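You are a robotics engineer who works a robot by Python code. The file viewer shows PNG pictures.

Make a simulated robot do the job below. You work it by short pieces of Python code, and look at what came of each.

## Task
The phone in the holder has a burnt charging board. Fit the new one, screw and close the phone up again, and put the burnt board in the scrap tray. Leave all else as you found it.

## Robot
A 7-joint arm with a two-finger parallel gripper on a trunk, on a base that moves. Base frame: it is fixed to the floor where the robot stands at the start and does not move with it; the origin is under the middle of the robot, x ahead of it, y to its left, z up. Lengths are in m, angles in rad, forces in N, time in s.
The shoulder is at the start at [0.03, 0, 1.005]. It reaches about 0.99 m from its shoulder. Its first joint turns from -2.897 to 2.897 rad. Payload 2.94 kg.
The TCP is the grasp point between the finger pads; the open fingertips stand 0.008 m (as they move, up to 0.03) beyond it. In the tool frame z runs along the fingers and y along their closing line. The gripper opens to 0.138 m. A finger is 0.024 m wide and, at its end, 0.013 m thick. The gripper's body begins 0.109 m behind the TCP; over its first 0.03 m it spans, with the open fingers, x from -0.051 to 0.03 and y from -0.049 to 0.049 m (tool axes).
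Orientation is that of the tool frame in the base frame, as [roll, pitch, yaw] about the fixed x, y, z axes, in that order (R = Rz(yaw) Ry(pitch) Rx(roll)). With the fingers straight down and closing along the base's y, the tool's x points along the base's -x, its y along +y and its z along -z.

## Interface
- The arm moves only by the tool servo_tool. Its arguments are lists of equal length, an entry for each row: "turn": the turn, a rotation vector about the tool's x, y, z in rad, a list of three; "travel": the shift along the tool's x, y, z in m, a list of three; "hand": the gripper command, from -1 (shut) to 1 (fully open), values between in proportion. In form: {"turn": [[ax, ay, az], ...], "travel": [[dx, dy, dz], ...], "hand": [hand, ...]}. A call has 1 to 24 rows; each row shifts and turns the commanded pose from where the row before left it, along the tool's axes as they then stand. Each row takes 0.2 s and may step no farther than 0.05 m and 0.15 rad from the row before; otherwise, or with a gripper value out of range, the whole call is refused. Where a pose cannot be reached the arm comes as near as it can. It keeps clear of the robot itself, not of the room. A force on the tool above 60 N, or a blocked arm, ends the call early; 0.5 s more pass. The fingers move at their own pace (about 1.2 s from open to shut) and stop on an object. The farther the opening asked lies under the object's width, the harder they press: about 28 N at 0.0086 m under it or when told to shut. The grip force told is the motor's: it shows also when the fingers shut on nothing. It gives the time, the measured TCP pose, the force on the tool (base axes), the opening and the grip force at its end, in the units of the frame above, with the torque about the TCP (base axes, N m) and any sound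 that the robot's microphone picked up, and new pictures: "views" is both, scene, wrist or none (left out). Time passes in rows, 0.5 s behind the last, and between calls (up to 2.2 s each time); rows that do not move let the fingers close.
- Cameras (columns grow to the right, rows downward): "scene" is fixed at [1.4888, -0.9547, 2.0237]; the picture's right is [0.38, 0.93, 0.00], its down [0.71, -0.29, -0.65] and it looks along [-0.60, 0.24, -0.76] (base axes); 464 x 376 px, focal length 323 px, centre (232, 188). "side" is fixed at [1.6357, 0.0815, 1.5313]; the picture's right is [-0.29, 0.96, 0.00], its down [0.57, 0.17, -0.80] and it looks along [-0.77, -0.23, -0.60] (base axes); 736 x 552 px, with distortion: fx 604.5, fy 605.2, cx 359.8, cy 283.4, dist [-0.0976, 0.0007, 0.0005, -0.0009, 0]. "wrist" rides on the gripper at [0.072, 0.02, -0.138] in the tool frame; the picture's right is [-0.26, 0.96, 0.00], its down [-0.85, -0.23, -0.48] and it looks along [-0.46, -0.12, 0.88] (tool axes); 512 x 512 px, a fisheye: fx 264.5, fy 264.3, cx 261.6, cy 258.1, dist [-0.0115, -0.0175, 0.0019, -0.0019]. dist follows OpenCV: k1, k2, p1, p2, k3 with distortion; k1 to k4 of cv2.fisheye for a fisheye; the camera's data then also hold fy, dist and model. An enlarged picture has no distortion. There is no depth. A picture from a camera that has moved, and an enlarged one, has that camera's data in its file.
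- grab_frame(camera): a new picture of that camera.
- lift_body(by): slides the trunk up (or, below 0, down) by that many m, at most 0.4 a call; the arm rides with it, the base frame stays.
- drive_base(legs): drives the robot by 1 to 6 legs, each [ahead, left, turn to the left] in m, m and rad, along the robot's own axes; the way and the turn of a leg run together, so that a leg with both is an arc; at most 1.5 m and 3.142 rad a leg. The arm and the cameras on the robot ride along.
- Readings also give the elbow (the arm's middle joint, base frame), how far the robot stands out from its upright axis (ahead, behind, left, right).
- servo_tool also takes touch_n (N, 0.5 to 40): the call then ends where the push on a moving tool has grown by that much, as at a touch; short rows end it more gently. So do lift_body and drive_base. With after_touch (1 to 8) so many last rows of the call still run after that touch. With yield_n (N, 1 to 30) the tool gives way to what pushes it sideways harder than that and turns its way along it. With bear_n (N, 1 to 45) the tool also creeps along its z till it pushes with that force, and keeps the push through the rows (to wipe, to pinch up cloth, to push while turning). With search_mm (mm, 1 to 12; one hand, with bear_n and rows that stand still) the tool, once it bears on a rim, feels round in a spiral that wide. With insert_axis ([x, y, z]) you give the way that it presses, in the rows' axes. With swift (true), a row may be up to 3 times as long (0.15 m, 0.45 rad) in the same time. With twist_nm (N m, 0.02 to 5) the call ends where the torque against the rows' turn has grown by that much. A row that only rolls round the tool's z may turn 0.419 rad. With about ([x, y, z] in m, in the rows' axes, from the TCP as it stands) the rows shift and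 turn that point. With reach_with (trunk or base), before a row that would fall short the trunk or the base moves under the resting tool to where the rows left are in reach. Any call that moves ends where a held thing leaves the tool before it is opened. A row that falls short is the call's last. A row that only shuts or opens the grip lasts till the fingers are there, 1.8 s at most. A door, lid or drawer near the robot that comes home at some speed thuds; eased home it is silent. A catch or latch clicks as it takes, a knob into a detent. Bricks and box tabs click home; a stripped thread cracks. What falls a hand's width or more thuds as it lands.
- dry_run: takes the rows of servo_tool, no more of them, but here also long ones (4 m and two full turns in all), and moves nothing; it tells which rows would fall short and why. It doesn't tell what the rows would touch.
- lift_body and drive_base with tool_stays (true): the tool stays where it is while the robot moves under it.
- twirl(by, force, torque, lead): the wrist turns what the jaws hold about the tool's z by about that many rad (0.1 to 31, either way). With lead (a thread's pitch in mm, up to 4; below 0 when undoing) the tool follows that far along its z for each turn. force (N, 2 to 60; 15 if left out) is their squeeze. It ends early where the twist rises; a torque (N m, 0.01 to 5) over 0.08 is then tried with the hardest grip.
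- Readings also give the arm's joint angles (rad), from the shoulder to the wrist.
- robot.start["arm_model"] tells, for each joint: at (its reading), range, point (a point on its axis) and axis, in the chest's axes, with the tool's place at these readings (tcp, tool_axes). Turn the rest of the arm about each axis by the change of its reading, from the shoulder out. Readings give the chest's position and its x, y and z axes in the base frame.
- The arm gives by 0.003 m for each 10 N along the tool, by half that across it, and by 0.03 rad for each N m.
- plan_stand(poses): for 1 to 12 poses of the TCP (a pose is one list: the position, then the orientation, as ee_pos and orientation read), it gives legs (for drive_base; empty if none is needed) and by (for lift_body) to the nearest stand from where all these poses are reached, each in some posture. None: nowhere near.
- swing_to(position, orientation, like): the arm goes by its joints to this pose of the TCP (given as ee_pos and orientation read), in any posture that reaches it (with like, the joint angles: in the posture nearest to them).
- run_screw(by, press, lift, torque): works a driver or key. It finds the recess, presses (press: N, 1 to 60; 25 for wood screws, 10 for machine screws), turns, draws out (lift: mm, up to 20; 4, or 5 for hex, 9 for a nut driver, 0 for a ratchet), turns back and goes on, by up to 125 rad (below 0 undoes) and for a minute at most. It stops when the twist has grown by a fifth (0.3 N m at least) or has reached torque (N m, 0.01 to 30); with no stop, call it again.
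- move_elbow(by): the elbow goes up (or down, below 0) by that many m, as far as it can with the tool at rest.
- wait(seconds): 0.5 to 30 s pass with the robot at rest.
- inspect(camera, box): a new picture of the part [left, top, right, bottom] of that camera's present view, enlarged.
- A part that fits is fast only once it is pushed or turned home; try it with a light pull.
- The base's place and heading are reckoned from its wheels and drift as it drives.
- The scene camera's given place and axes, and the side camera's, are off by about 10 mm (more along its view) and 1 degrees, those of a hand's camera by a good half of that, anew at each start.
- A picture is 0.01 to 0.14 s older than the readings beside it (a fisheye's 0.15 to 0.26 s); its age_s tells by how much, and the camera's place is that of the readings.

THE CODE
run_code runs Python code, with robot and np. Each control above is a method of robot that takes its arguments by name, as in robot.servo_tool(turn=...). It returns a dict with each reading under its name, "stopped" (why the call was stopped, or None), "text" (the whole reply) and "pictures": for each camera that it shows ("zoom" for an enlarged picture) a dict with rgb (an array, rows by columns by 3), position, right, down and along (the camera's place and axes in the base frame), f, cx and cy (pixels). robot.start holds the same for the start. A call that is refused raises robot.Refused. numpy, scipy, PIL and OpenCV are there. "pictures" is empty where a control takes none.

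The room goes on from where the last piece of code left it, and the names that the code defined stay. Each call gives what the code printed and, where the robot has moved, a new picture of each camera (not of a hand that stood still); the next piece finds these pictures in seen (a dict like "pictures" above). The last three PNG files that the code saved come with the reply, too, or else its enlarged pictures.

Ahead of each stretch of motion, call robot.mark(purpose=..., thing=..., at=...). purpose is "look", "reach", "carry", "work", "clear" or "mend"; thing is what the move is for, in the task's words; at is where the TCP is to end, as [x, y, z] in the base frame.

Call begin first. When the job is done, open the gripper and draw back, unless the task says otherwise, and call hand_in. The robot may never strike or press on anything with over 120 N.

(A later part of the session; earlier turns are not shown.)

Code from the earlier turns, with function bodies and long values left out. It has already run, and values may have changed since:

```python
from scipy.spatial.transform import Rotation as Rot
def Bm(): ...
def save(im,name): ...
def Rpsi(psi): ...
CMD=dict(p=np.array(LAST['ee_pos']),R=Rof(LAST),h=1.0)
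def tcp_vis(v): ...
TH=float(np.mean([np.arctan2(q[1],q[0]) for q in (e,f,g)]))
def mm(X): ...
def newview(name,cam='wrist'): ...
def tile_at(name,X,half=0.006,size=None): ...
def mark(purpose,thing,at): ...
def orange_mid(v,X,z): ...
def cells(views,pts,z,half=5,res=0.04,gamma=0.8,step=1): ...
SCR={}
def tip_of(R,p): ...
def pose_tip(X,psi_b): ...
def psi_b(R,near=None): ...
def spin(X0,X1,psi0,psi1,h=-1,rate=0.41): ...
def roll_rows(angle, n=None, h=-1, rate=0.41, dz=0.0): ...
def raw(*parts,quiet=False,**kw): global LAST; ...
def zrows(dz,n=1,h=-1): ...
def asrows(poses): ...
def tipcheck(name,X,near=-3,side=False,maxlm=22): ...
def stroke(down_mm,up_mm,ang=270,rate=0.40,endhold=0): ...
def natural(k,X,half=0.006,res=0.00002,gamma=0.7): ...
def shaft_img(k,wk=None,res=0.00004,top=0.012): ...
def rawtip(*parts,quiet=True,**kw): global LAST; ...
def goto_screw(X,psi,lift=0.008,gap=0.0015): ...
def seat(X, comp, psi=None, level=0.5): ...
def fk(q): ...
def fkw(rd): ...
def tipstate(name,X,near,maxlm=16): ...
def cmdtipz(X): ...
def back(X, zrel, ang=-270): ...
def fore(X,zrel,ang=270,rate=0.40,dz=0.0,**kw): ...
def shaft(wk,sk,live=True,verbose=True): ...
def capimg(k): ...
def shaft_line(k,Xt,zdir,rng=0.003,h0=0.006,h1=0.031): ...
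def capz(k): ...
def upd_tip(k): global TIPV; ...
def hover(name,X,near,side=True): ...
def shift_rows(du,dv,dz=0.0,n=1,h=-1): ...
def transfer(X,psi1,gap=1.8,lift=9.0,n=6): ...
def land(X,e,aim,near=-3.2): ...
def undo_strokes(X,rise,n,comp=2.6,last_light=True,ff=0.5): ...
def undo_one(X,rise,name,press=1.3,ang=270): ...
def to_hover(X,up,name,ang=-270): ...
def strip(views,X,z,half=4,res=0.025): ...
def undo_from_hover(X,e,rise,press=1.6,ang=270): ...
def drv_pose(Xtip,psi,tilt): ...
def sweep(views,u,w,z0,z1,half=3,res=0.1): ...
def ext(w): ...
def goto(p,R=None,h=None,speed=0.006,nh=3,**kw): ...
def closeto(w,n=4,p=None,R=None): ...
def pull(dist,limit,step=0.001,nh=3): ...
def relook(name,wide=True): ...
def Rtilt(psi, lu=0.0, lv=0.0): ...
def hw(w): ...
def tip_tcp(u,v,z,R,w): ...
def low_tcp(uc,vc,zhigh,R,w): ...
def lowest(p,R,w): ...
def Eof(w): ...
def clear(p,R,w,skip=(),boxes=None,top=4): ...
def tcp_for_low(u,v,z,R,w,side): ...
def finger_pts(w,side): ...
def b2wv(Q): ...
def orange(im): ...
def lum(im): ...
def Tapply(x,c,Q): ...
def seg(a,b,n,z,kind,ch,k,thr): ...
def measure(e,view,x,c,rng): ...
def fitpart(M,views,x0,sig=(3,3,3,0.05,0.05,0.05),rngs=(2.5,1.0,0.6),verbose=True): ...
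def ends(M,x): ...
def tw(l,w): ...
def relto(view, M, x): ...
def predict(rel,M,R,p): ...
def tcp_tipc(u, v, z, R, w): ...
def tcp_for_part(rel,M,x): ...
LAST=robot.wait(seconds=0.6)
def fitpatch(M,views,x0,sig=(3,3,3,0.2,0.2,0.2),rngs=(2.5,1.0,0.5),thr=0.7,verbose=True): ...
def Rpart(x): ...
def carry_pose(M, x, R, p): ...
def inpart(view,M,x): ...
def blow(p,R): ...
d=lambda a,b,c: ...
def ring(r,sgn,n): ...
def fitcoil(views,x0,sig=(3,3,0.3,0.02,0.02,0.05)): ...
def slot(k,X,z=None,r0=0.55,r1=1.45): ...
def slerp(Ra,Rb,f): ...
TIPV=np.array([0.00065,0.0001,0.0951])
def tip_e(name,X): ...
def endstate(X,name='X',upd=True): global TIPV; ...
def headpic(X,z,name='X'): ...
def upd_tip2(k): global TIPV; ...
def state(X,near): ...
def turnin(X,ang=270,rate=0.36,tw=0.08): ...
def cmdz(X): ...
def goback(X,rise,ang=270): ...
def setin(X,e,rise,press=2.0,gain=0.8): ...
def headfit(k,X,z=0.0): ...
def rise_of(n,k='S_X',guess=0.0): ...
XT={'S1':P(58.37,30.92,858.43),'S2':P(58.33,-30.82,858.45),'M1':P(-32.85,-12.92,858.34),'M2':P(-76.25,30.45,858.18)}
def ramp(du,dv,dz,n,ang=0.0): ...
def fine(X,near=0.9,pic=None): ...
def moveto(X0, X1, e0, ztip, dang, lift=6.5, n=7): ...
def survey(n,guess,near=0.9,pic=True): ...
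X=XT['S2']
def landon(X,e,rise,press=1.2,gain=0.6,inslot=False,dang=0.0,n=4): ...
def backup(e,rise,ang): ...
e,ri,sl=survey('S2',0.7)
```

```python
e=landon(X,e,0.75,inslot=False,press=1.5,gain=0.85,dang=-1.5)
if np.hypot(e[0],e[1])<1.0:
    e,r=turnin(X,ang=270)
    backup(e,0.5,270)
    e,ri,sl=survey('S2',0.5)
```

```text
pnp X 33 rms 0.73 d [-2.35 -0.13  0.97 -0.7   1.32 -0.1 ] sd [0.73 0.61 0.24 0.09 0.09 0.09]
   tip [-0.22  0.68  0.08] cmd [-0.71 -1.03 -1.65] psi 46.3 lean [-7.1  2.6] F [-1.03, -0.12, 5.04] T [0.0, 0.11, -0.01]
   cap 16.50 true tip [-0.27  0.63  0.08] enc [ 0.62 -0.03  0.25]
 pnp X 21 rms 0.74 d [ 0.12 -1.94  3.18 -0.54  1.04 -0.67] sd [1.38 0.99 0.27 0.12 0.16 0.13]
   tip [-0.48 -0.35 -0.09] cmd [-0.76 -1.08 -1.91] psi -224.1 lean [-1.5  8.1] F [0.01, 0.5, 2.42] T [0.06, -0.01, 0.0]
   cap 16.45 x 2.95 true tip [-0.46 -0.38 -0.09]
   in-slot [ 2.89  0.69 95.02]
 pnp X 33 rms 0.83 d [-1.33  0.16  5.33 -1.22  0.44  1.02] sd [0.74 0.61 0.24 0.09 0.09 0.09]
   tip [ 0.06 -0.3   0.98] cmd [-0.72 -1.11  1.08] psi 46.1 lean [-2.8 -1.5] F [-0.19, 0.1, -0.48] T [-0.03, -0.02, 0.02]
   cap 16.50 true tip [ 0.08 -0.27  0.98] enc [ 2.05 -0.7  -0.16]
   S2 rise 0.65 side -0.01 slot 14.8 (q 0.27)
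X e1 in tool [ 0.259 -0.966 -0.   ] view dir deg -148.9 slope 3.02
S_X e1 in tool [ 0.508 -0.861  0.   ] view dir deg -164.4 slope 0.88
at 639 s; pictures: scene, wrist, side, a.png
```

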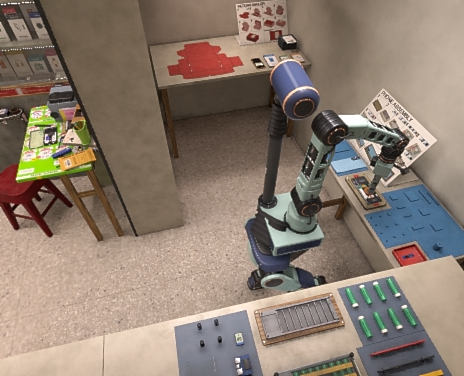

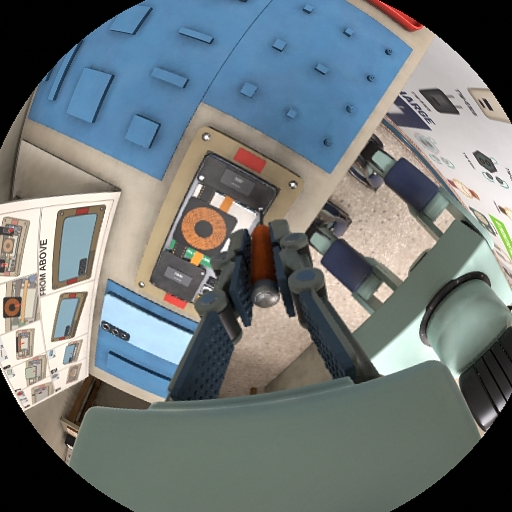

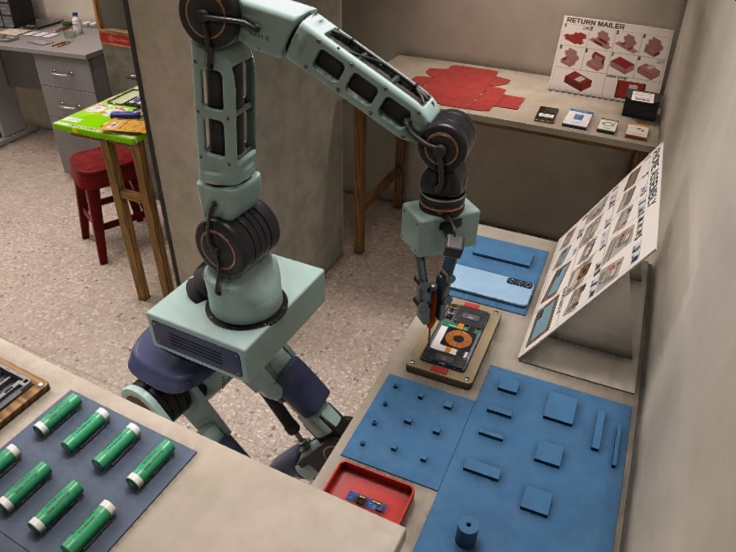

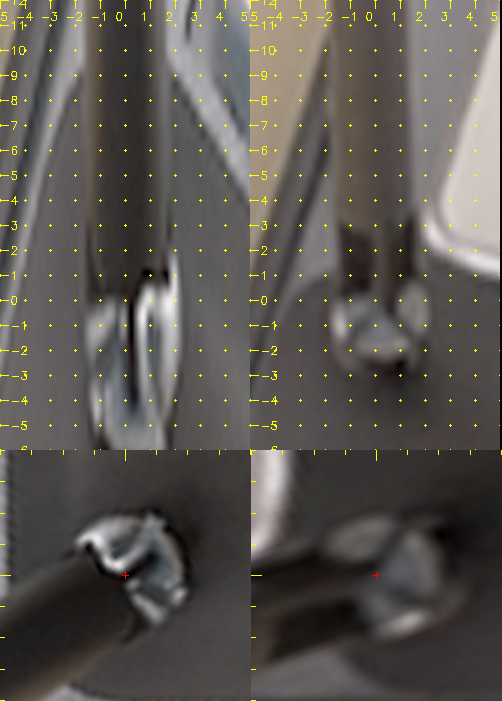

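```python
def backup(e,rise,ang,hz=2.8):
    F=LAST.get('mean force',LAST['wrist_force'])[2]
    up=(rise+hz)-e[2]+max(F,0)/3.0
    return rawtip(zrows(-up/1000,2),roll_rows(np.radians(ang)),zrows(0,3))
e=landon(X,e,0.52,inslot=False,press=1.6,gain=0.5,n=3)
if np.hypot(e[0],e[1])<1.0:
    e,r=turnin(X,ang=270)
    backup(e,0.26,270)
    e,ri,sl=survey('S2',0.26)
```

```text
pnp X 33 rms 0.74 d [-0.46  0.28  1.79 -1.14 -0.05 -0.09] sd [0.76 0.61 0.24 0.09 0.09 0.09]
   tip [-0.6  -0.03 -0.04] cmd [-0.74 -0.95 -1.58] psi 46.0 lean [-3.4 -1.1] F [-0.27, -0.53, 2.55] T [-0.03, 0.02, -0.02]
   cap 16.45 true tip [-0.62 -0.05 -0.04] enc [0.14 1.16 0.24]
 pnp X 25 rms 0.73 d [-0.43 -4.25  1.52 -0.44 -0.59  0.76] sd [1.31 0.78 0.22 0.1  0.15 0.12]
   tip [-0.47 -0.29 -0.26] cmd [-0.76 -0.97 -1.84] psi -224.0 lean [1.7 6.3] F [0.84, -0.08, 3.03] T [0.03, -0.11, -0.04]
   cap 16.35 x 2.89 true tip [-0.42 -0.34 -0.26]
   in-slot [ 2.82  0.63 94.84]
 pnp X 31 rms 0.83 d [-1.54  0.45  0.44  0.46  0.32  0.19] sd [0.86 0.69 0.26 0.1  0.11 0.1 ]
   tip [-0.51  0.97  3.39] cmd [-0.69 -1.03  2.49] psi 45.8 lean [-5.8  1.2] F [0.07, 0.12, -0.47] T [0.02, -0.02, -0.03]
   cap 16.30 true tip [-0.53  0.95  3.39] enc [-1.09  0.64  2.54]
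   S2 rise 0.35 side -0.00 slot 43.8 (q 0.55)
X e1 in tool [ 0.259 -0.966 -0.   ] view dir deg -149.9 slope 3.01
S_X e1 in tool [ 0.502 -0.865  0.   ] view dir deg -164.5 slope 0.88
at 647 s; pictures: scene, wrist, side, a.png
```

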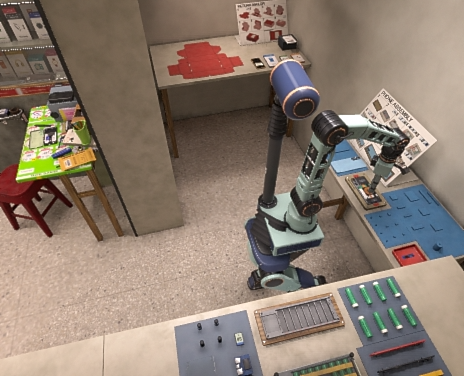

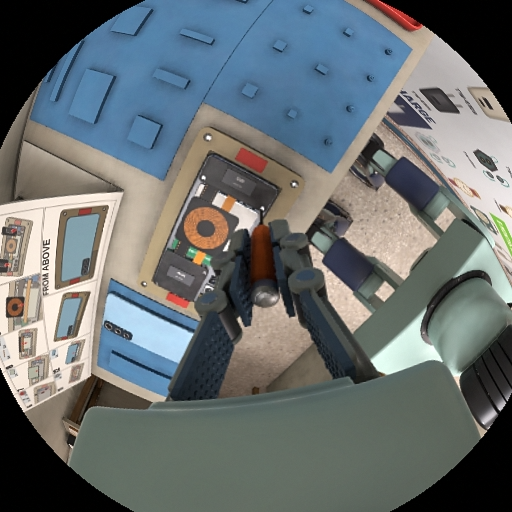

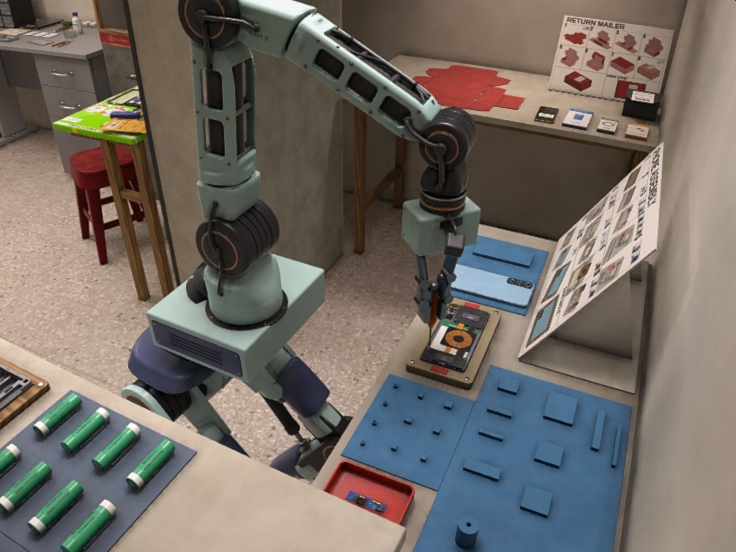

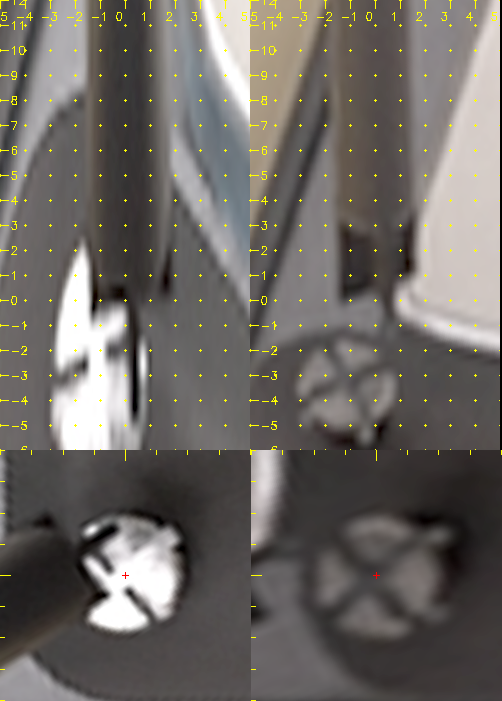

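```python
e=landon(X,e,0.35,inslot=False,press=1.6,gain=0.6,dang=9)
if np.hypot(e[0],e[1])<1.0:
    e,r=turnin(X,ang=280,rate=0.32,tw=0.06)
    if not r['stopped']:
        backup(e,0.08,272)
        e,ri,sl=survey('S2',0.08)
```

```text
pnp X 34 rms 0.75 d [-2.18 -0.87  0.67 -1.33  0.5  -0.22] sd [0.72 0.62 0.22 0.09 0.09 0.08]
   tip [-0.38 -0.16 -0.34] cmd [-0.37 -1.6  -2.75] psi 54.9 lean [-4.5  0. ] F [0.07, 0.11, 2.1] T [-0.02, -0.06, -0.01]
   cap 16.30 true tip [-0.38 -0.16 -0.34] enc [ 1.21 -0.48 -0.35]
 pnp X 21 rms 0.73 d [-0.92 -1.84  1.93  0.9   0.5   0.07] sd [1.36 0.97 0.26 0.12 0.16 0.13]
   tip [-0.32 -0.19 -1.45] cmd [-0.37 -1.6  -3.02] psi -225.1 lean [-5.6  4.7] F [0.72, 2.26, 1.01] T [0.24, -0.04, -0.01]
   cap 16.00 x 2.64 true tip [-0.17 -0.34 -1.45]
   in-slot [ 2.77  0.46 93.65]
 pnp X 33 rms 0.75 d [-1.41  0.22  3.21 -1.27 -0.23  0.29] sd [0.74 0.61 0.24 0.09 0.09 0.09]
   tip [-0.57 -1.33  3.19] cmd [-0.2  -1.76  1.64] psi 47.0 lean [-4.7 -1.2] F [-0.29, 0.03, -0.36] T [0.01, 0.01, 0.01]
   cap 16.20 true tip [-0.48 -1.23  3.19] enc [ 1.21 -0.85  2.74]
   S2 rise 0.10 side 0.01 slot 36.5 (q 0.36)
X e1 in tool [ 0.259 -0.966  0.   ] view dir deg -148.3 slope 3.0
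S_X e1 in tool [ 0.519 -0.855  0.   ] view dir deg -164.3 slope 0.88
at 657 s; pictures: scene, wrist, side, a.png
```

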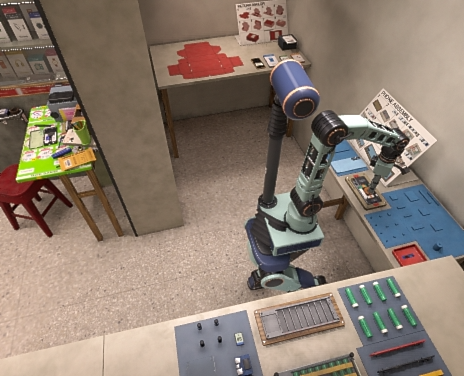

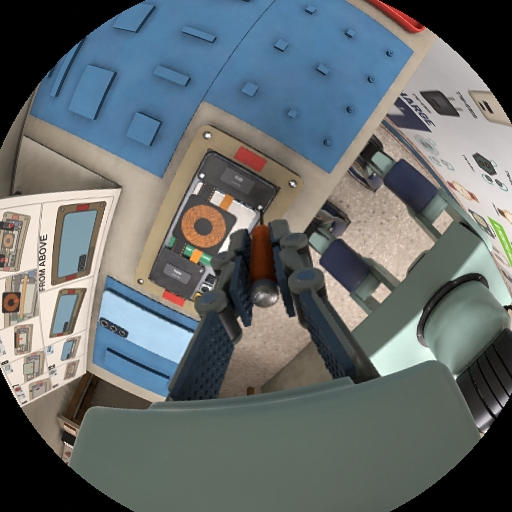

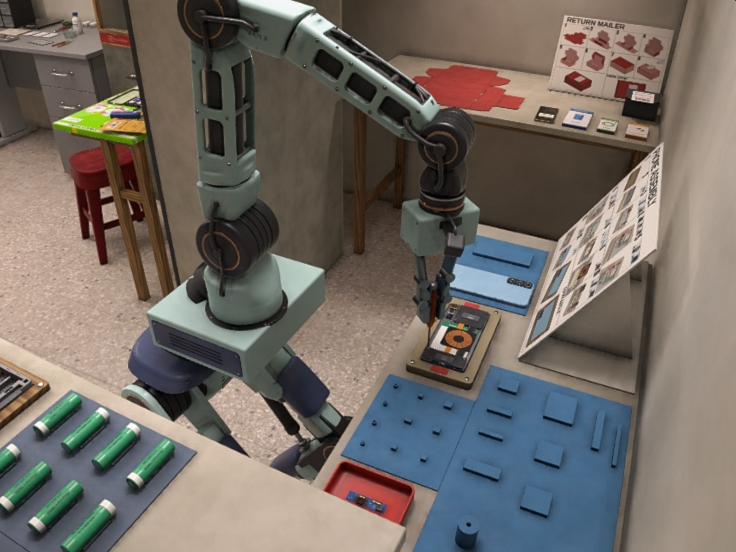

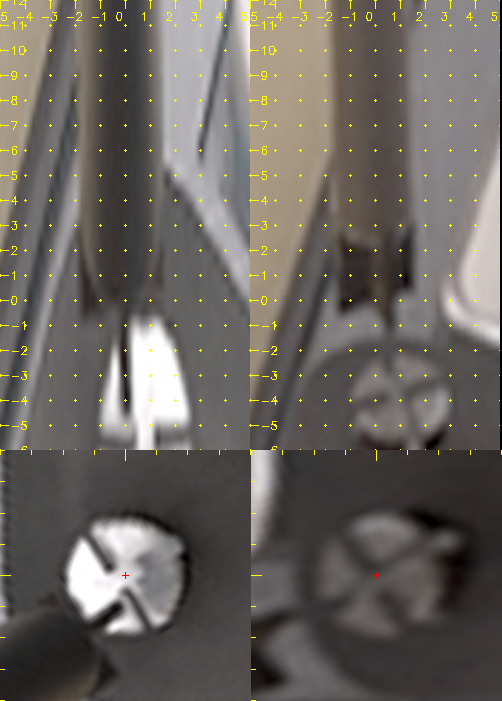

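```python
def fine(X,near=0.9,pic=None):
    global TIPV
    tipstate('X',X,near,maxlm=30);c=upd_tip2('X')
    Rt,pt=tcp_vis('X');tile_at('X',tip_of(Rt,pt)-Rt[:,2]*0.016,0.016)
    e1,o,s,sc=shaft_line('X',tip_of(Rt,pt),Rt[:,2],rng=0.001)
    if sc>1.7 and abs(o)<0.0005: TIPV[1]+=o/(e1@Rt[:,1])
    e=tip_e('X',X)
    print('   cap %.2f y %.2f (sc %.1f) true tip'%(c,TIPV[1]*1000,sc),np.round(e,2))
    newview('S_X','side')
    if pic: save(np.hstack([shaft_img('X'),shaft_img('S_X','X')]),pic)
    return e
e=fine(X)
rawtip(ramp(-0.3*e[0],-0.3*e[1],-1.7,3),ramp(-0.45*e[0],-0.45*e[1],-(e[2]-0.25-1.7),4),zrows(0,3))
e=fine(X,pic='a.png')
```

```text
pnp X 33 rms 0.73 d [-1.41  0.24  3.21 -1.27 -0.23  0.3 ] sd [0.74 0.61 0.24 0.09 0.09 0.09]
   tip [-0.48 -1.23  3.19] cmd [-0.1  -1.66  1.64] psi 47.0 lean [-4.7 -1.2] F [-0.29, 0.03, -0.36] T [0.01, 0.01, 0.01]
   cap 16.20 y 0.49 (sc 2.2) true tip [-0.19 -1.49  3.19]
 pnp X 33 rms 0.74 d [-0.34  0.1   2.97 -0.55  1.12  0.25] sd [0.73 0.61 0.23 0.09 0.09 0.09]
   tip [ 0.53  0.65 -0.56] cmd [ 0.33 -0.8  -1.31] psi 46.9 lean [-4.7 -1.3] F [0.38, 0.09, -0.26] T [0.0, -0.01, 0.0]
   cap 16.25 y 0.15 (sc 1.9) true tip [ 0.31  0.9  -0.56]
X e1 in tool [ 0.258 -0.966 -0.   ] view dir deg -148.3 slope 3.0
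S_X e1 in tool [ 0.52  -0.854  0.   ] view dir deg -164.5 slope 0.89
at 659 s; pictures: scene, wrist, side, a.png
```

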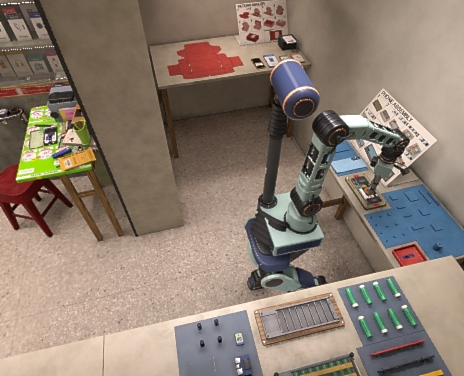

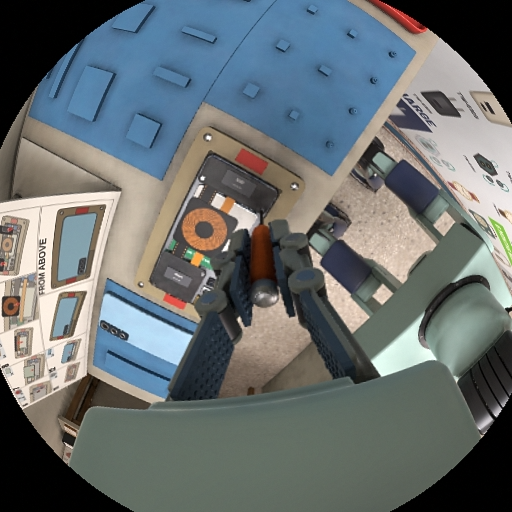

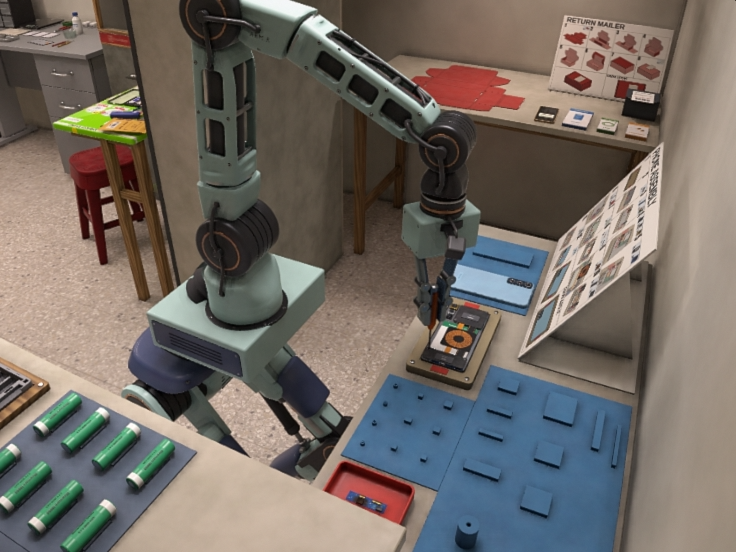

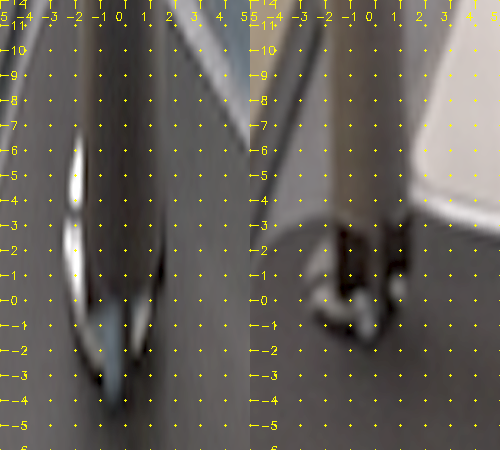

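```python
rawtip(ramp(-0.42,-1.2,-0.45,8),zrows(0,3))
e=fine(X,pic='a.png')
```

```text
pnp X 33 rms 0.76 d [-0.85 -0.52  3.59 -1.3   0.37  0.19] sd [0.73 0.61 0.24 0.09 0.09 0.09]
   tip [ 0.04  0.01 -0.66] cmd [-0.31 -1.74 -1.75] psi 46.9 lean [-8.6  0.1] F [-0.8, 0.46, 2.47] T [0.08, 0.09, -0.03]
   cap 16.20 y -0.03 (sc 1.9) true tip [-0.11  0.11 -0.66]
X e1 in tool [ 0.26  -0.966 -0.   ] view dir deg -149.0 slope 2.97
S_X e1 in tool [ 0.518 -0.856 -0.   ] view dir deg -164.4 slope 0.89
at 661 s; pictures: scene, wrist, side, a.png
```

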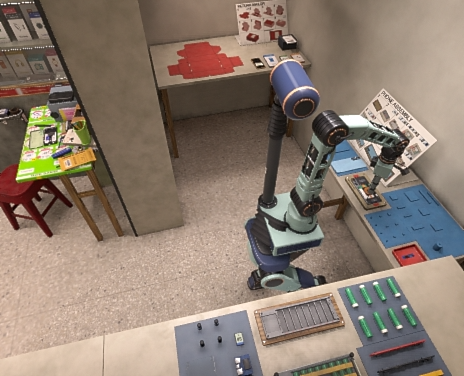

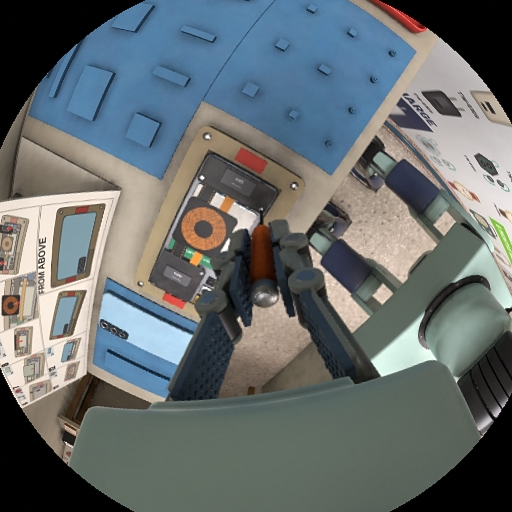

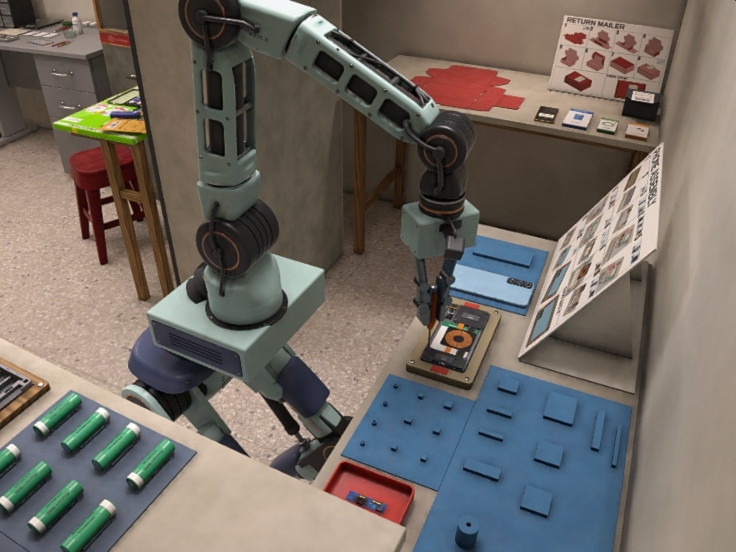

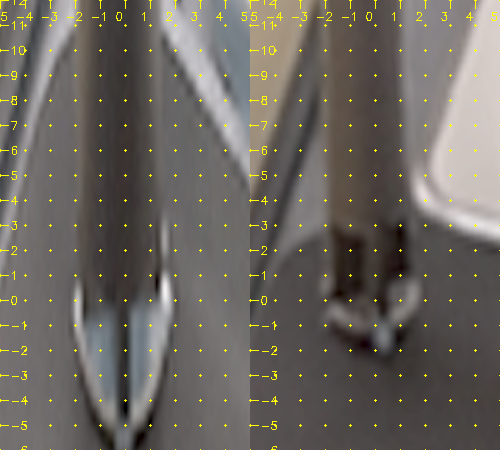

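```python
rawtip(zrows(0.0009,1))
r=rawtip(roll_rows(np.radians(-60),n=6),twist_nm=0.05)
if not r['stopped']:
    r=rawtip(roll_rows(np.radians(-95),n=21),zrows(0,3),twist_nm=0.05,quiet=False)
e=fine(X,near=-0.8,pic='a.png')
```

```text
t 667.7 b [ 59.4 -31.3 953.5] F [-0.1, -0.6, 6.1] T [0.0, 0.04, 0.03] w 0.0161 ff 27.8 q [0.002, -0.044, 0.101, 2.128, 0.01, 1.054, 0.363] chest z 1.0057 stop 
    mean force : [-0.34, 0.14, 5.77]
 pnp X 34 rms 0.76 d [ 0.53 -1.13  2.1   0.35  0.42 -0.43] sd [0.5  0.51 0.25 0.08 0.06 0.06]
   tip [ 0.63 -2.11 -0.77] cmd [-0.48 -1.65 -2.65] psi -107.9 lean [-4.6  2.1] F [-0.34, 0.14, 5.77] T [0.0, 0.04, 0.03]
   cap 16.25 y 0.10 (sc 1.5) true tip [ 0.5  -2.11 -0.77]
X e1 in tool [ 0.259 -0.966 -0.   ] view dir deg 58.0 slope 3.06
S_X e1 in tool [-0.831  0.556 -0.   ] view dir deg -164.2 slope 0.89
at 668 s; pictures: scene, wrist, side, a.png
```

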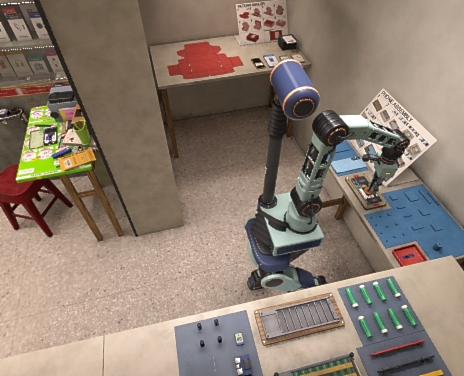

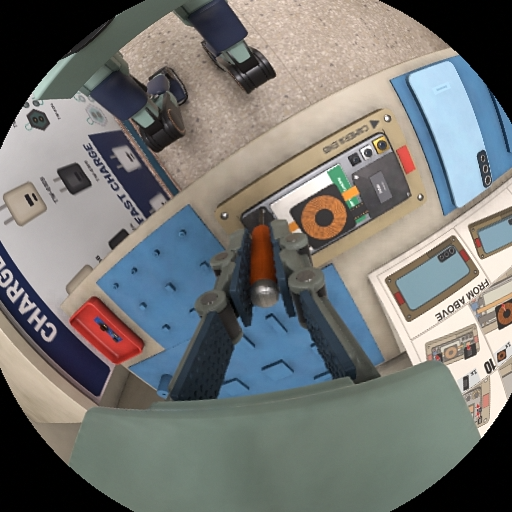

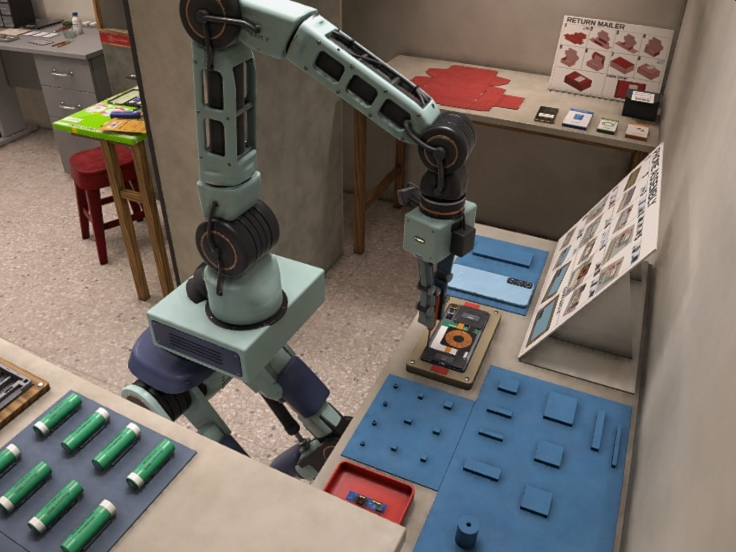

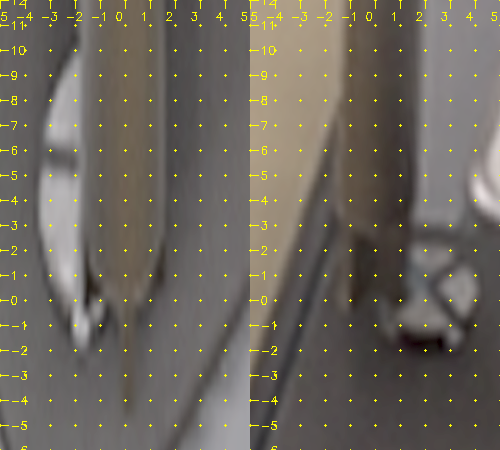

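```python
rawtip(zrows(-0.0045,2),ramp(-0.4,1.6,0,3),zrows(0,3))
e,ri,sl=survey('S2',0.0,near=-1.8)
print(np.round(slot('X',X),2))
```

```text
pnp X 27 rms 0.71 d [ 0.72 -2.27  2.66 -0.81  1.28 -0.1 ] sd [0.53 0.69 0.33 0.1  0.07 0.08]
   tip [-0.02 -0.02  2.31] cmd [-0.99 -0.04  1.85] psi -107.7 lean [-3.4  1.8] F [0.15, 0.02, -0.5] T [0.02, 0.0, 0.02]
   cap 16.25 y 0.10 (sc 1.4) true tip [-0.02 -0.02  2.31]
   S2 rise -0.00 side 0.00 slot 57.4 (q 0.29)
X e1 in tool [ 0.259 -0.966 -0.   ] view dir deg 57.9 slope 3.05
S_X e1 in tool [-0.834  0.551 -0.   ] view dir deg -164.4 slope 0.88
[-32.23   0.22  -0.5   -0.5 ]
at 669 s; pictures: scene, wrist, side, a.png
```

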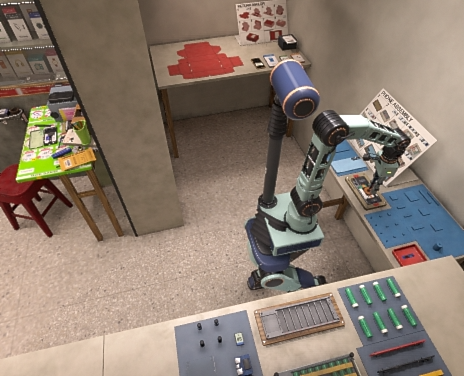

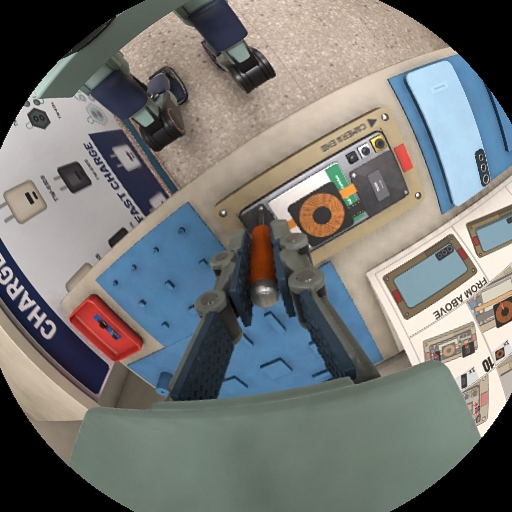

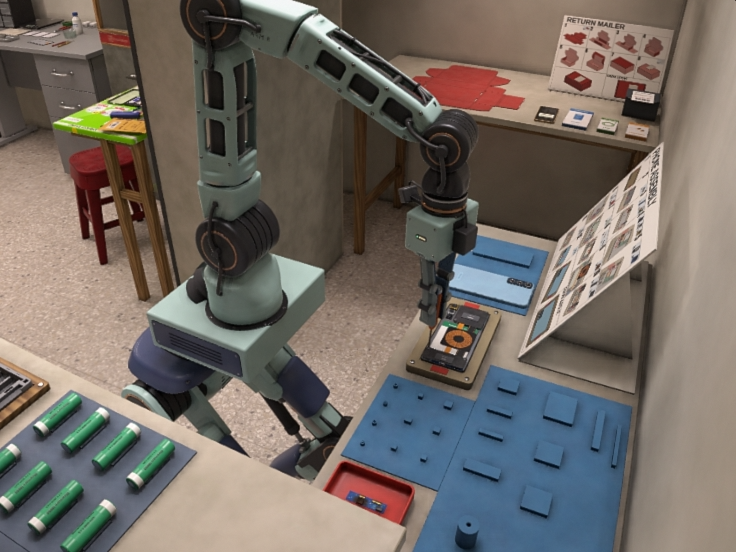

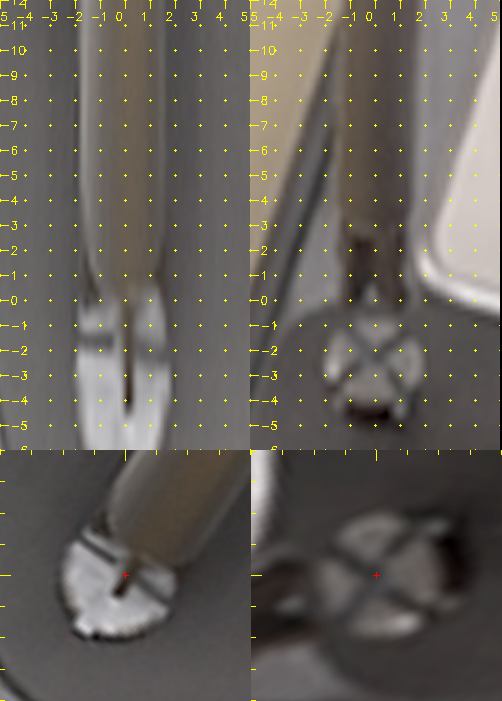

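```python
rawtip(ramp(0,-0.05,-1.3,2,ang=-4),ramp(0,-0.05,-1.3,3),zrows(0,3))
e=fine(X,near=-1.8,pic='a.png')
if np.hypot(e[0],e[1])<0.25:
    rawtip(ramp(0,0,-(e[2]+1.6+0.9),4),zrows(0,3));e=fine(X,near=-1.8,pic='a.png')
```

```text
pnp X 30 rms 0.81 d [ 0.02 -0.96  2.95  0.07  1.3  -0.2 ] sd [0.53 0.62 0.31 0.09 0.06 0.07]
   tip [-0.04 -0.05 -0.26] cmd [-0.99 -0.14 -0.75] psi -111.6 lean [-3.3  1.9] F [-0.05, -0.22, -0.1] T [-0.03, 0.02, 0.0]
   cap 16.25 y 0.10 (sc 1.4) true tip [-0.04 -0.05 -0.26]
X e1 in tool [ 0.259 -0.966  0.   ] view dir deg 54.1 slope 3.05
S_X e1 in tool [-0.795  0.606  0.   ] view dir deg -164.4 slope 0.89
 pnp X 30 rms 0.77 d [ 1.01  0.86  2.78 -0.32  0.4   0.7 ] sd [0.51 0.61 0.3  0.08 0.06 0.07]
   tip [-0.02 -0.   -1.  ] cmd [-0.99 -0.14 -2.99] psi -111.6 lean [-6.   3.3] F [-0.42, 0.11, 5.08] T [-0.04, 0.06, -0.04]
   cap 16.25 y 0.10 (sc 1.4) true tip [-0.02 -0.   -1.  ]
X e1 in tool [ 0.259 -0.966 -0.   ] view dir deg 54.6 slope 3.06
S_X e1 in tool [-0.794  0.608 -0.   ] view dir deg -164.4 slope 0.89
at 673 s; pictures: scene, wrist, side, a.png
```

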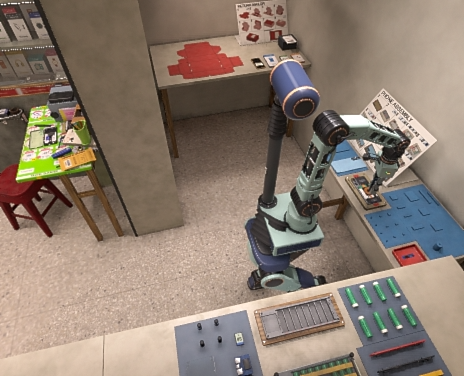

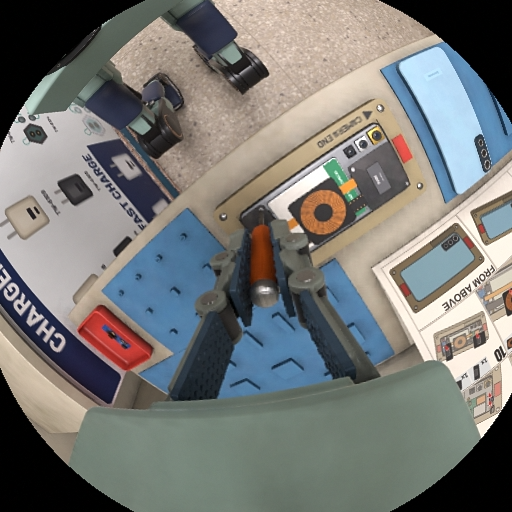

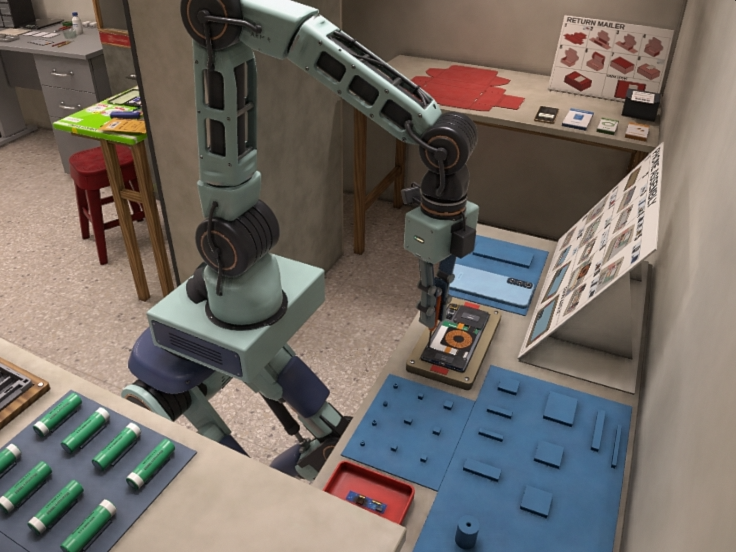

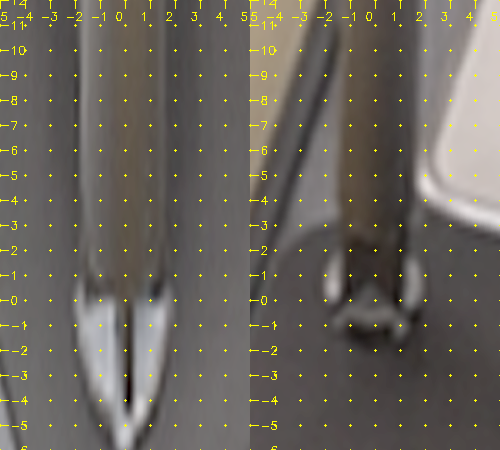

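```python
r=rawtip(roll_rows(np.radians(-16),n=14),zrows(0,3),twist_nm=0.07,quiet=False)
e=fine(X,near=-1.8,pic='a.png')
```

```text
t 675.6 b [ 60.8 -29.3 951.8] F [0.4, 0.5, -0.2] T [0.02, 0.01, 0.09] w 0.0161 ff 27.8 q [0.009, -0.04, 0.105, 2.128, 0.014, 1.051, 0.641] chest z 1.0056 stop stopped in row 12: the torque grew by the amount asked; the commanded pose is now the measured one
 pnp X 27 rms 0.74 d [-0.47 -1.97 -0.76 -0.16  0.62  0.58] sd [0.62 0.68 0.33 0.09 0.07 0.09]
   tip [-0.09  0.01 -1.55] cmd [-0.03 -0.41 -1.74] psi -124.1 lean [-6.7  2.9] F [0.4, 0.5, -0.2] T [0.02, 0.01, 0.09]
   cap 16.25 y 0.10 (sc 1.5) true tip [-0.09  0.01 -1.55]
X e1 in tool [ 0.259 -0.966  0.   ] view dir deg 42.0 slope 3.08
S_X e1 in tool [-0.643  0.766 -0.   ] view dir deg -164.4 slope 0.89
at 676 s; pictures: scene, wrist, side, a.png
```

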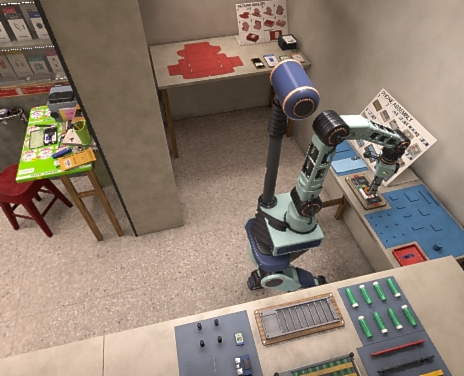

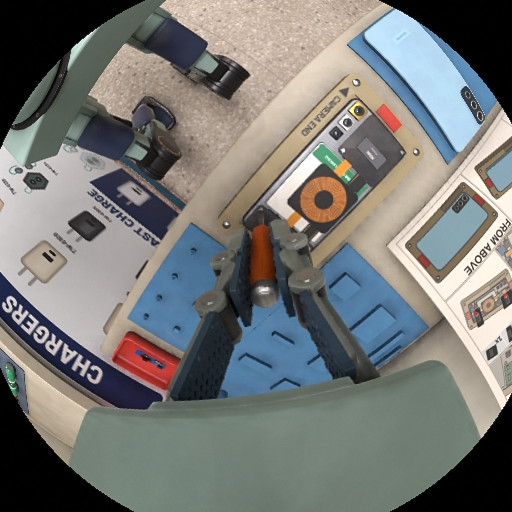

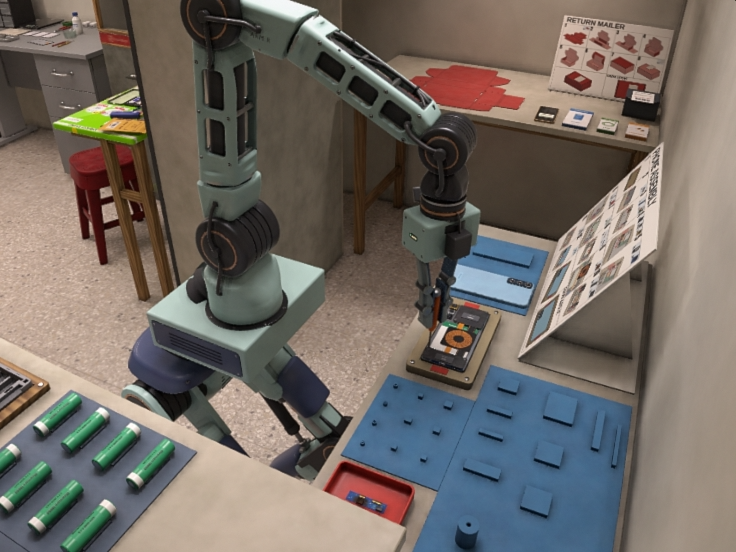

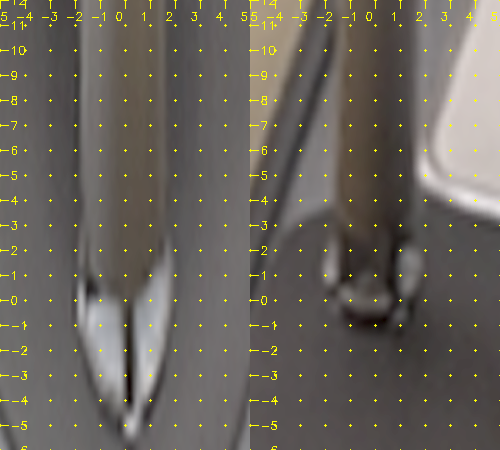

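```python
r=rawtip(zrows(0.0012,1),roll_rows(np.radians(-2.0),n=3),zrows(0,2),quiet=False)
mark('clear','second screw of the SUB plate',CMD['p']+d(0,0,5))
r=rawtip(roll_rows(np.radians(7.0),n=2),zrows(-0.0056,2),zrows(0,3),quiet=False)
e,ri,sl=survey('S2',0.0,near=-1.8)
for n in ('M1','M2'):
    tile_at('S_X',SCR[n],0.008);tile_at('X',SCR[n],0.008)
    print(n,np.round(slot('X',XT[n],mm(XT[n])[2]+1.05),2))
```

```text
t 676.9 b [ 60.9 -29.5 951.7] F [0.8, -0.3, 2.5] T [0.01, -0.01, 0.11] w 0.0161 ff 27.8 q [0.009, -0.042, 0.105, 2.128, 0.014, 1.049, 0.674] chest z 1.0057 stop 
    mean force : [-0.45, -0.22, 2.76]
t 678.4 b [ 60.7 -29.3 955.8] F [0.2, 0.5, -0.8] T [0.0, -0.01, -0.02] w 0.0161 ff 27.8 q [0.007, -0.045, 0.101, 2.119, 0.016, 1.063, 0.557] chest z 1.0057 stop 
    mean force : [0.22, 0.18, -0.25]
 pnp X 31 rms 0.82 d [ 0.29 -1.15  3.81 -0.04  1.34  0.45] sd [0.58 0.59 0.3  0.08 0.07 0.08]
   tip [0.27 0.9  2.77] cmd [ 0.01 -0.42  2.66] psi -119.4 lean [-8.3  5.7] F [0.22, 0.18, -0.25] T [0.0, -0.01, -0.02]
   cap 16.20 y 0.10 (sc 1.5) true tip [0.29 0.93 2.77]
   S2 rise 0.02 side -0.01 slot 57.7 (q 0.37)
X e1 in tool [ 0.259 -0.966  0.   ] view dir deg 47.4 slope 3.06
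S_X e1 in tool [-0.703  0.711  0.   ] view dir deg -164.5 slope 0.88
M1 [22.81  0.89 -0.05 -0.05]
M2 [22.9   0.64  0.02 -0.06]
at 678 s; pictures: scene, wrist, side, a.png
```

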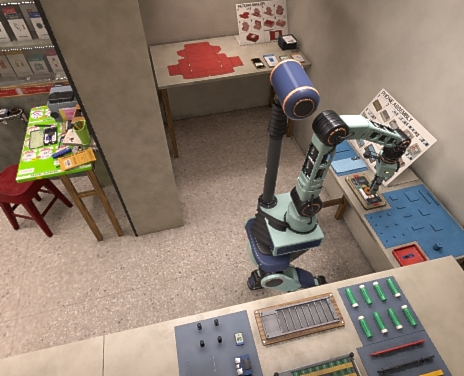

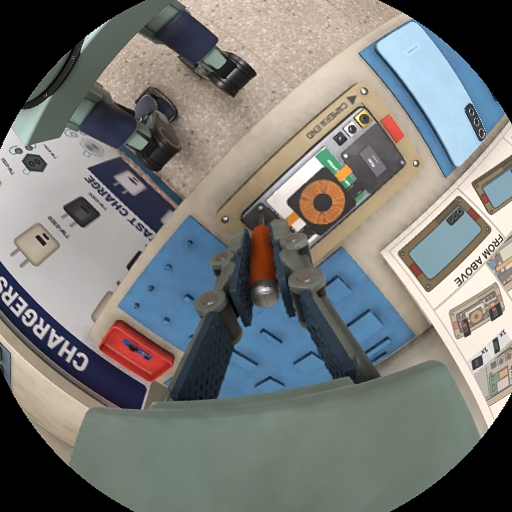

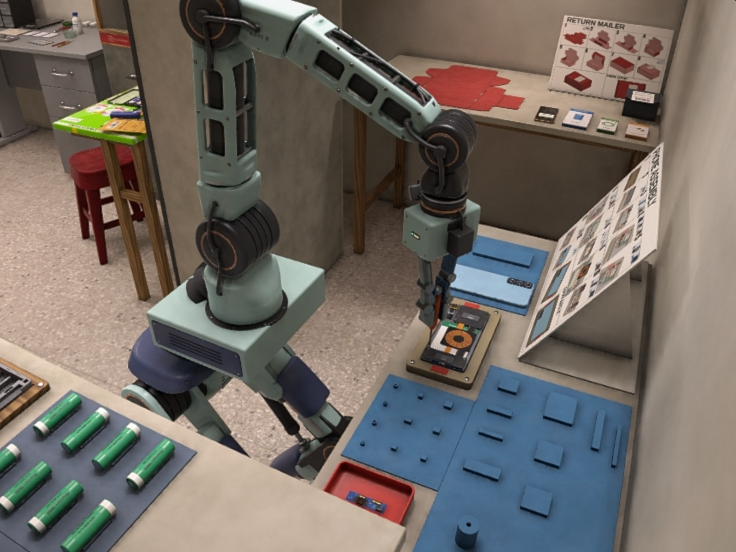

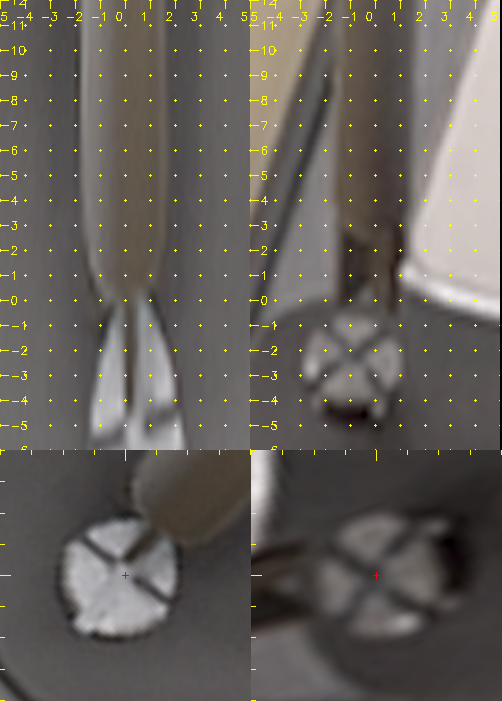

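```python
def moveto2(X0,X1,e0,ztip,dang,lift=7.0):
    n=max(6,int(np.ceil(abs(np.radians(dang))/0.145)))
    return moveto(X0,X1,e0,ztip,dang,lift=lift,n=min(n,17))
X=XT['M1'];mark('work','screw of the MAIN plate',X-Rpsi(TH+0.52)@TIPV)
moveto2(XT['S2'],X,e,3.2,149.0)
e,ri,sl=survey('M1',1.05)
```

```text
pnp X 33 rms 0.46 d [-1.27 -1.11  1.76  0.21  0.09 -0.73] sd [0.65 0.45 0.25 0.06 0.07 0.07]
   tip [-0.43  0.79  2.4 ] cmd [-0.29 -1.31  3.09] psi 29.7 lean [-10.6   2.3] F [0.11, -0.03, -0.39] T [0.0, -0.01, -0.03]
   cap 16.10 y -0.18 (sc 2.0) true tip [-0.63  1.    2.4 ]
   M1 rise 1.01 side 0.05 slot 25.9 (q 0.26)
X e1 in tool [ 0.262 -0.965 -0.   ] view dir deg -166.3 slope 2.94
S_X e1 in tool [ 0.289 -0.957  0.   ] view dir deg -167.3 slope 0.79
at 683 s; pictures: scene, wrist, side, a.png
```

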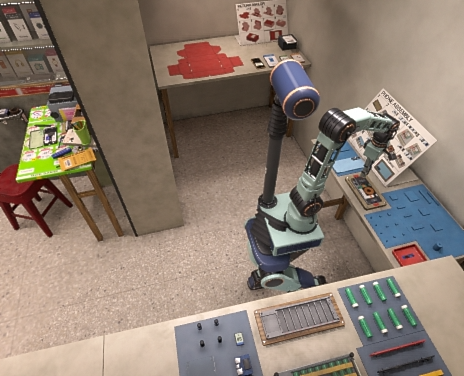

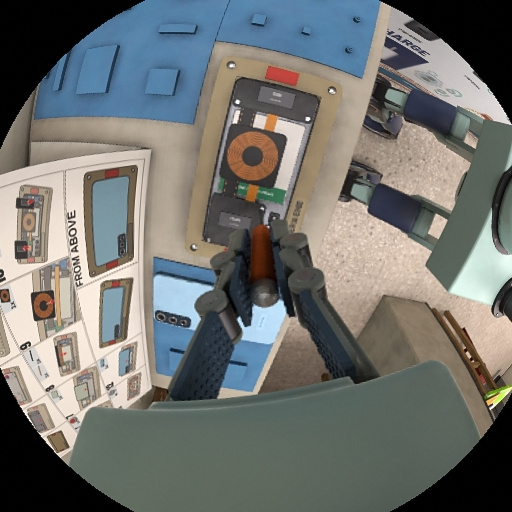

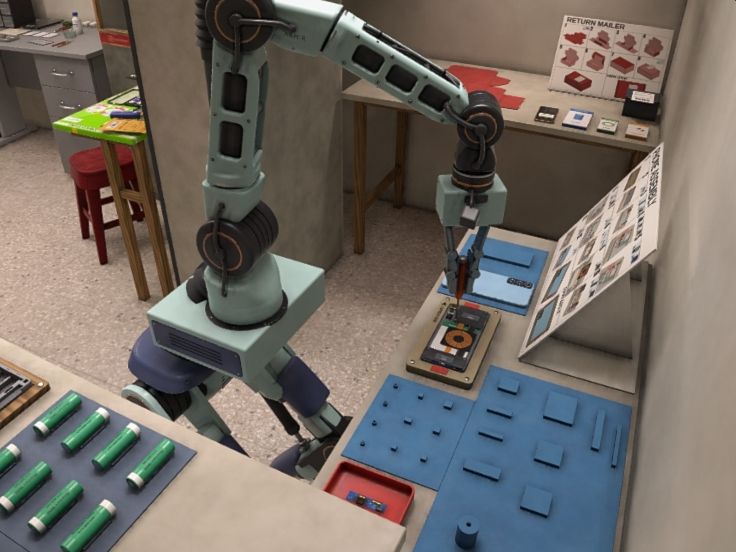

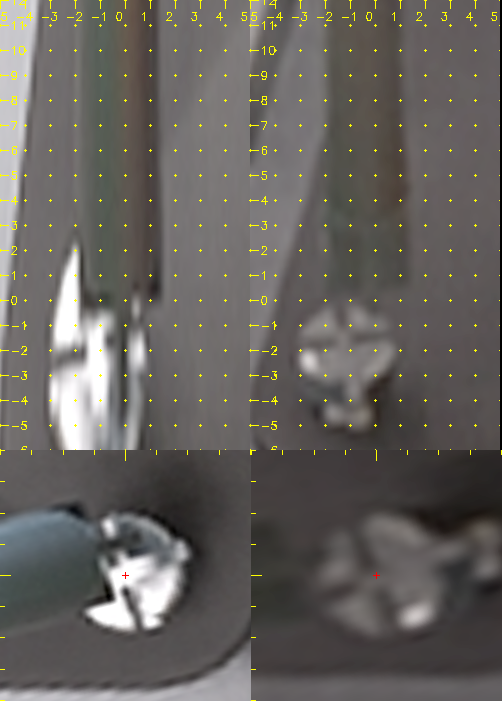

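```python
def fine(X,near=0.9,pic=None):
    tipstate('X',X,near,maxlm=30);c=upd_tip2('X');e=tip_e('X',X)
    print('   cap %.2f true tip'%c,np.round(e,2))
    newview('S_X','side')
    if pic: save(np.hstack([shaft_img('X'),shaft_img('S_X','X')]),pic)
    return e
upd_tip2('X');e=tip_e('X',X);print(e)
rawtip(ramp(-0.9*e[0],-0.9*e[1],-1.3,4),zrows(0,3))
e=fine(X)
if np.hypot(e[0],e[1])<0.5:
    e=landon(X,e,1.05,inslot=True,press=0.9,gain=0.5)
    if np.hypot(e[0],e[1])<0.8: e,r=turnin(X,ang=260)
```

```text
[-0.4911  0.7511  2.3998]
 pnp X 32 rms 0.42 d [-1.6  -1.48  3.02 -0.39 -0.08  0.35] sd [0.65 0.47 0.26 0.06 0.07 0.07]
   tip [-0.75 -0.25  1.36] cmd [ 0.09 -2.02  1.79] psi 29.6 lean [-10.6   2.6] F [-0.09, -0.12, -0.3] T [-0.03, 0.0, -0.03]
   cap 16.10 true tip [-0.75 -0.25  1.36]
at 685 s; pictures: scene, wrist, side, 5967_zoom.png, 5968_zoom.png, 5969_zoom.png
```

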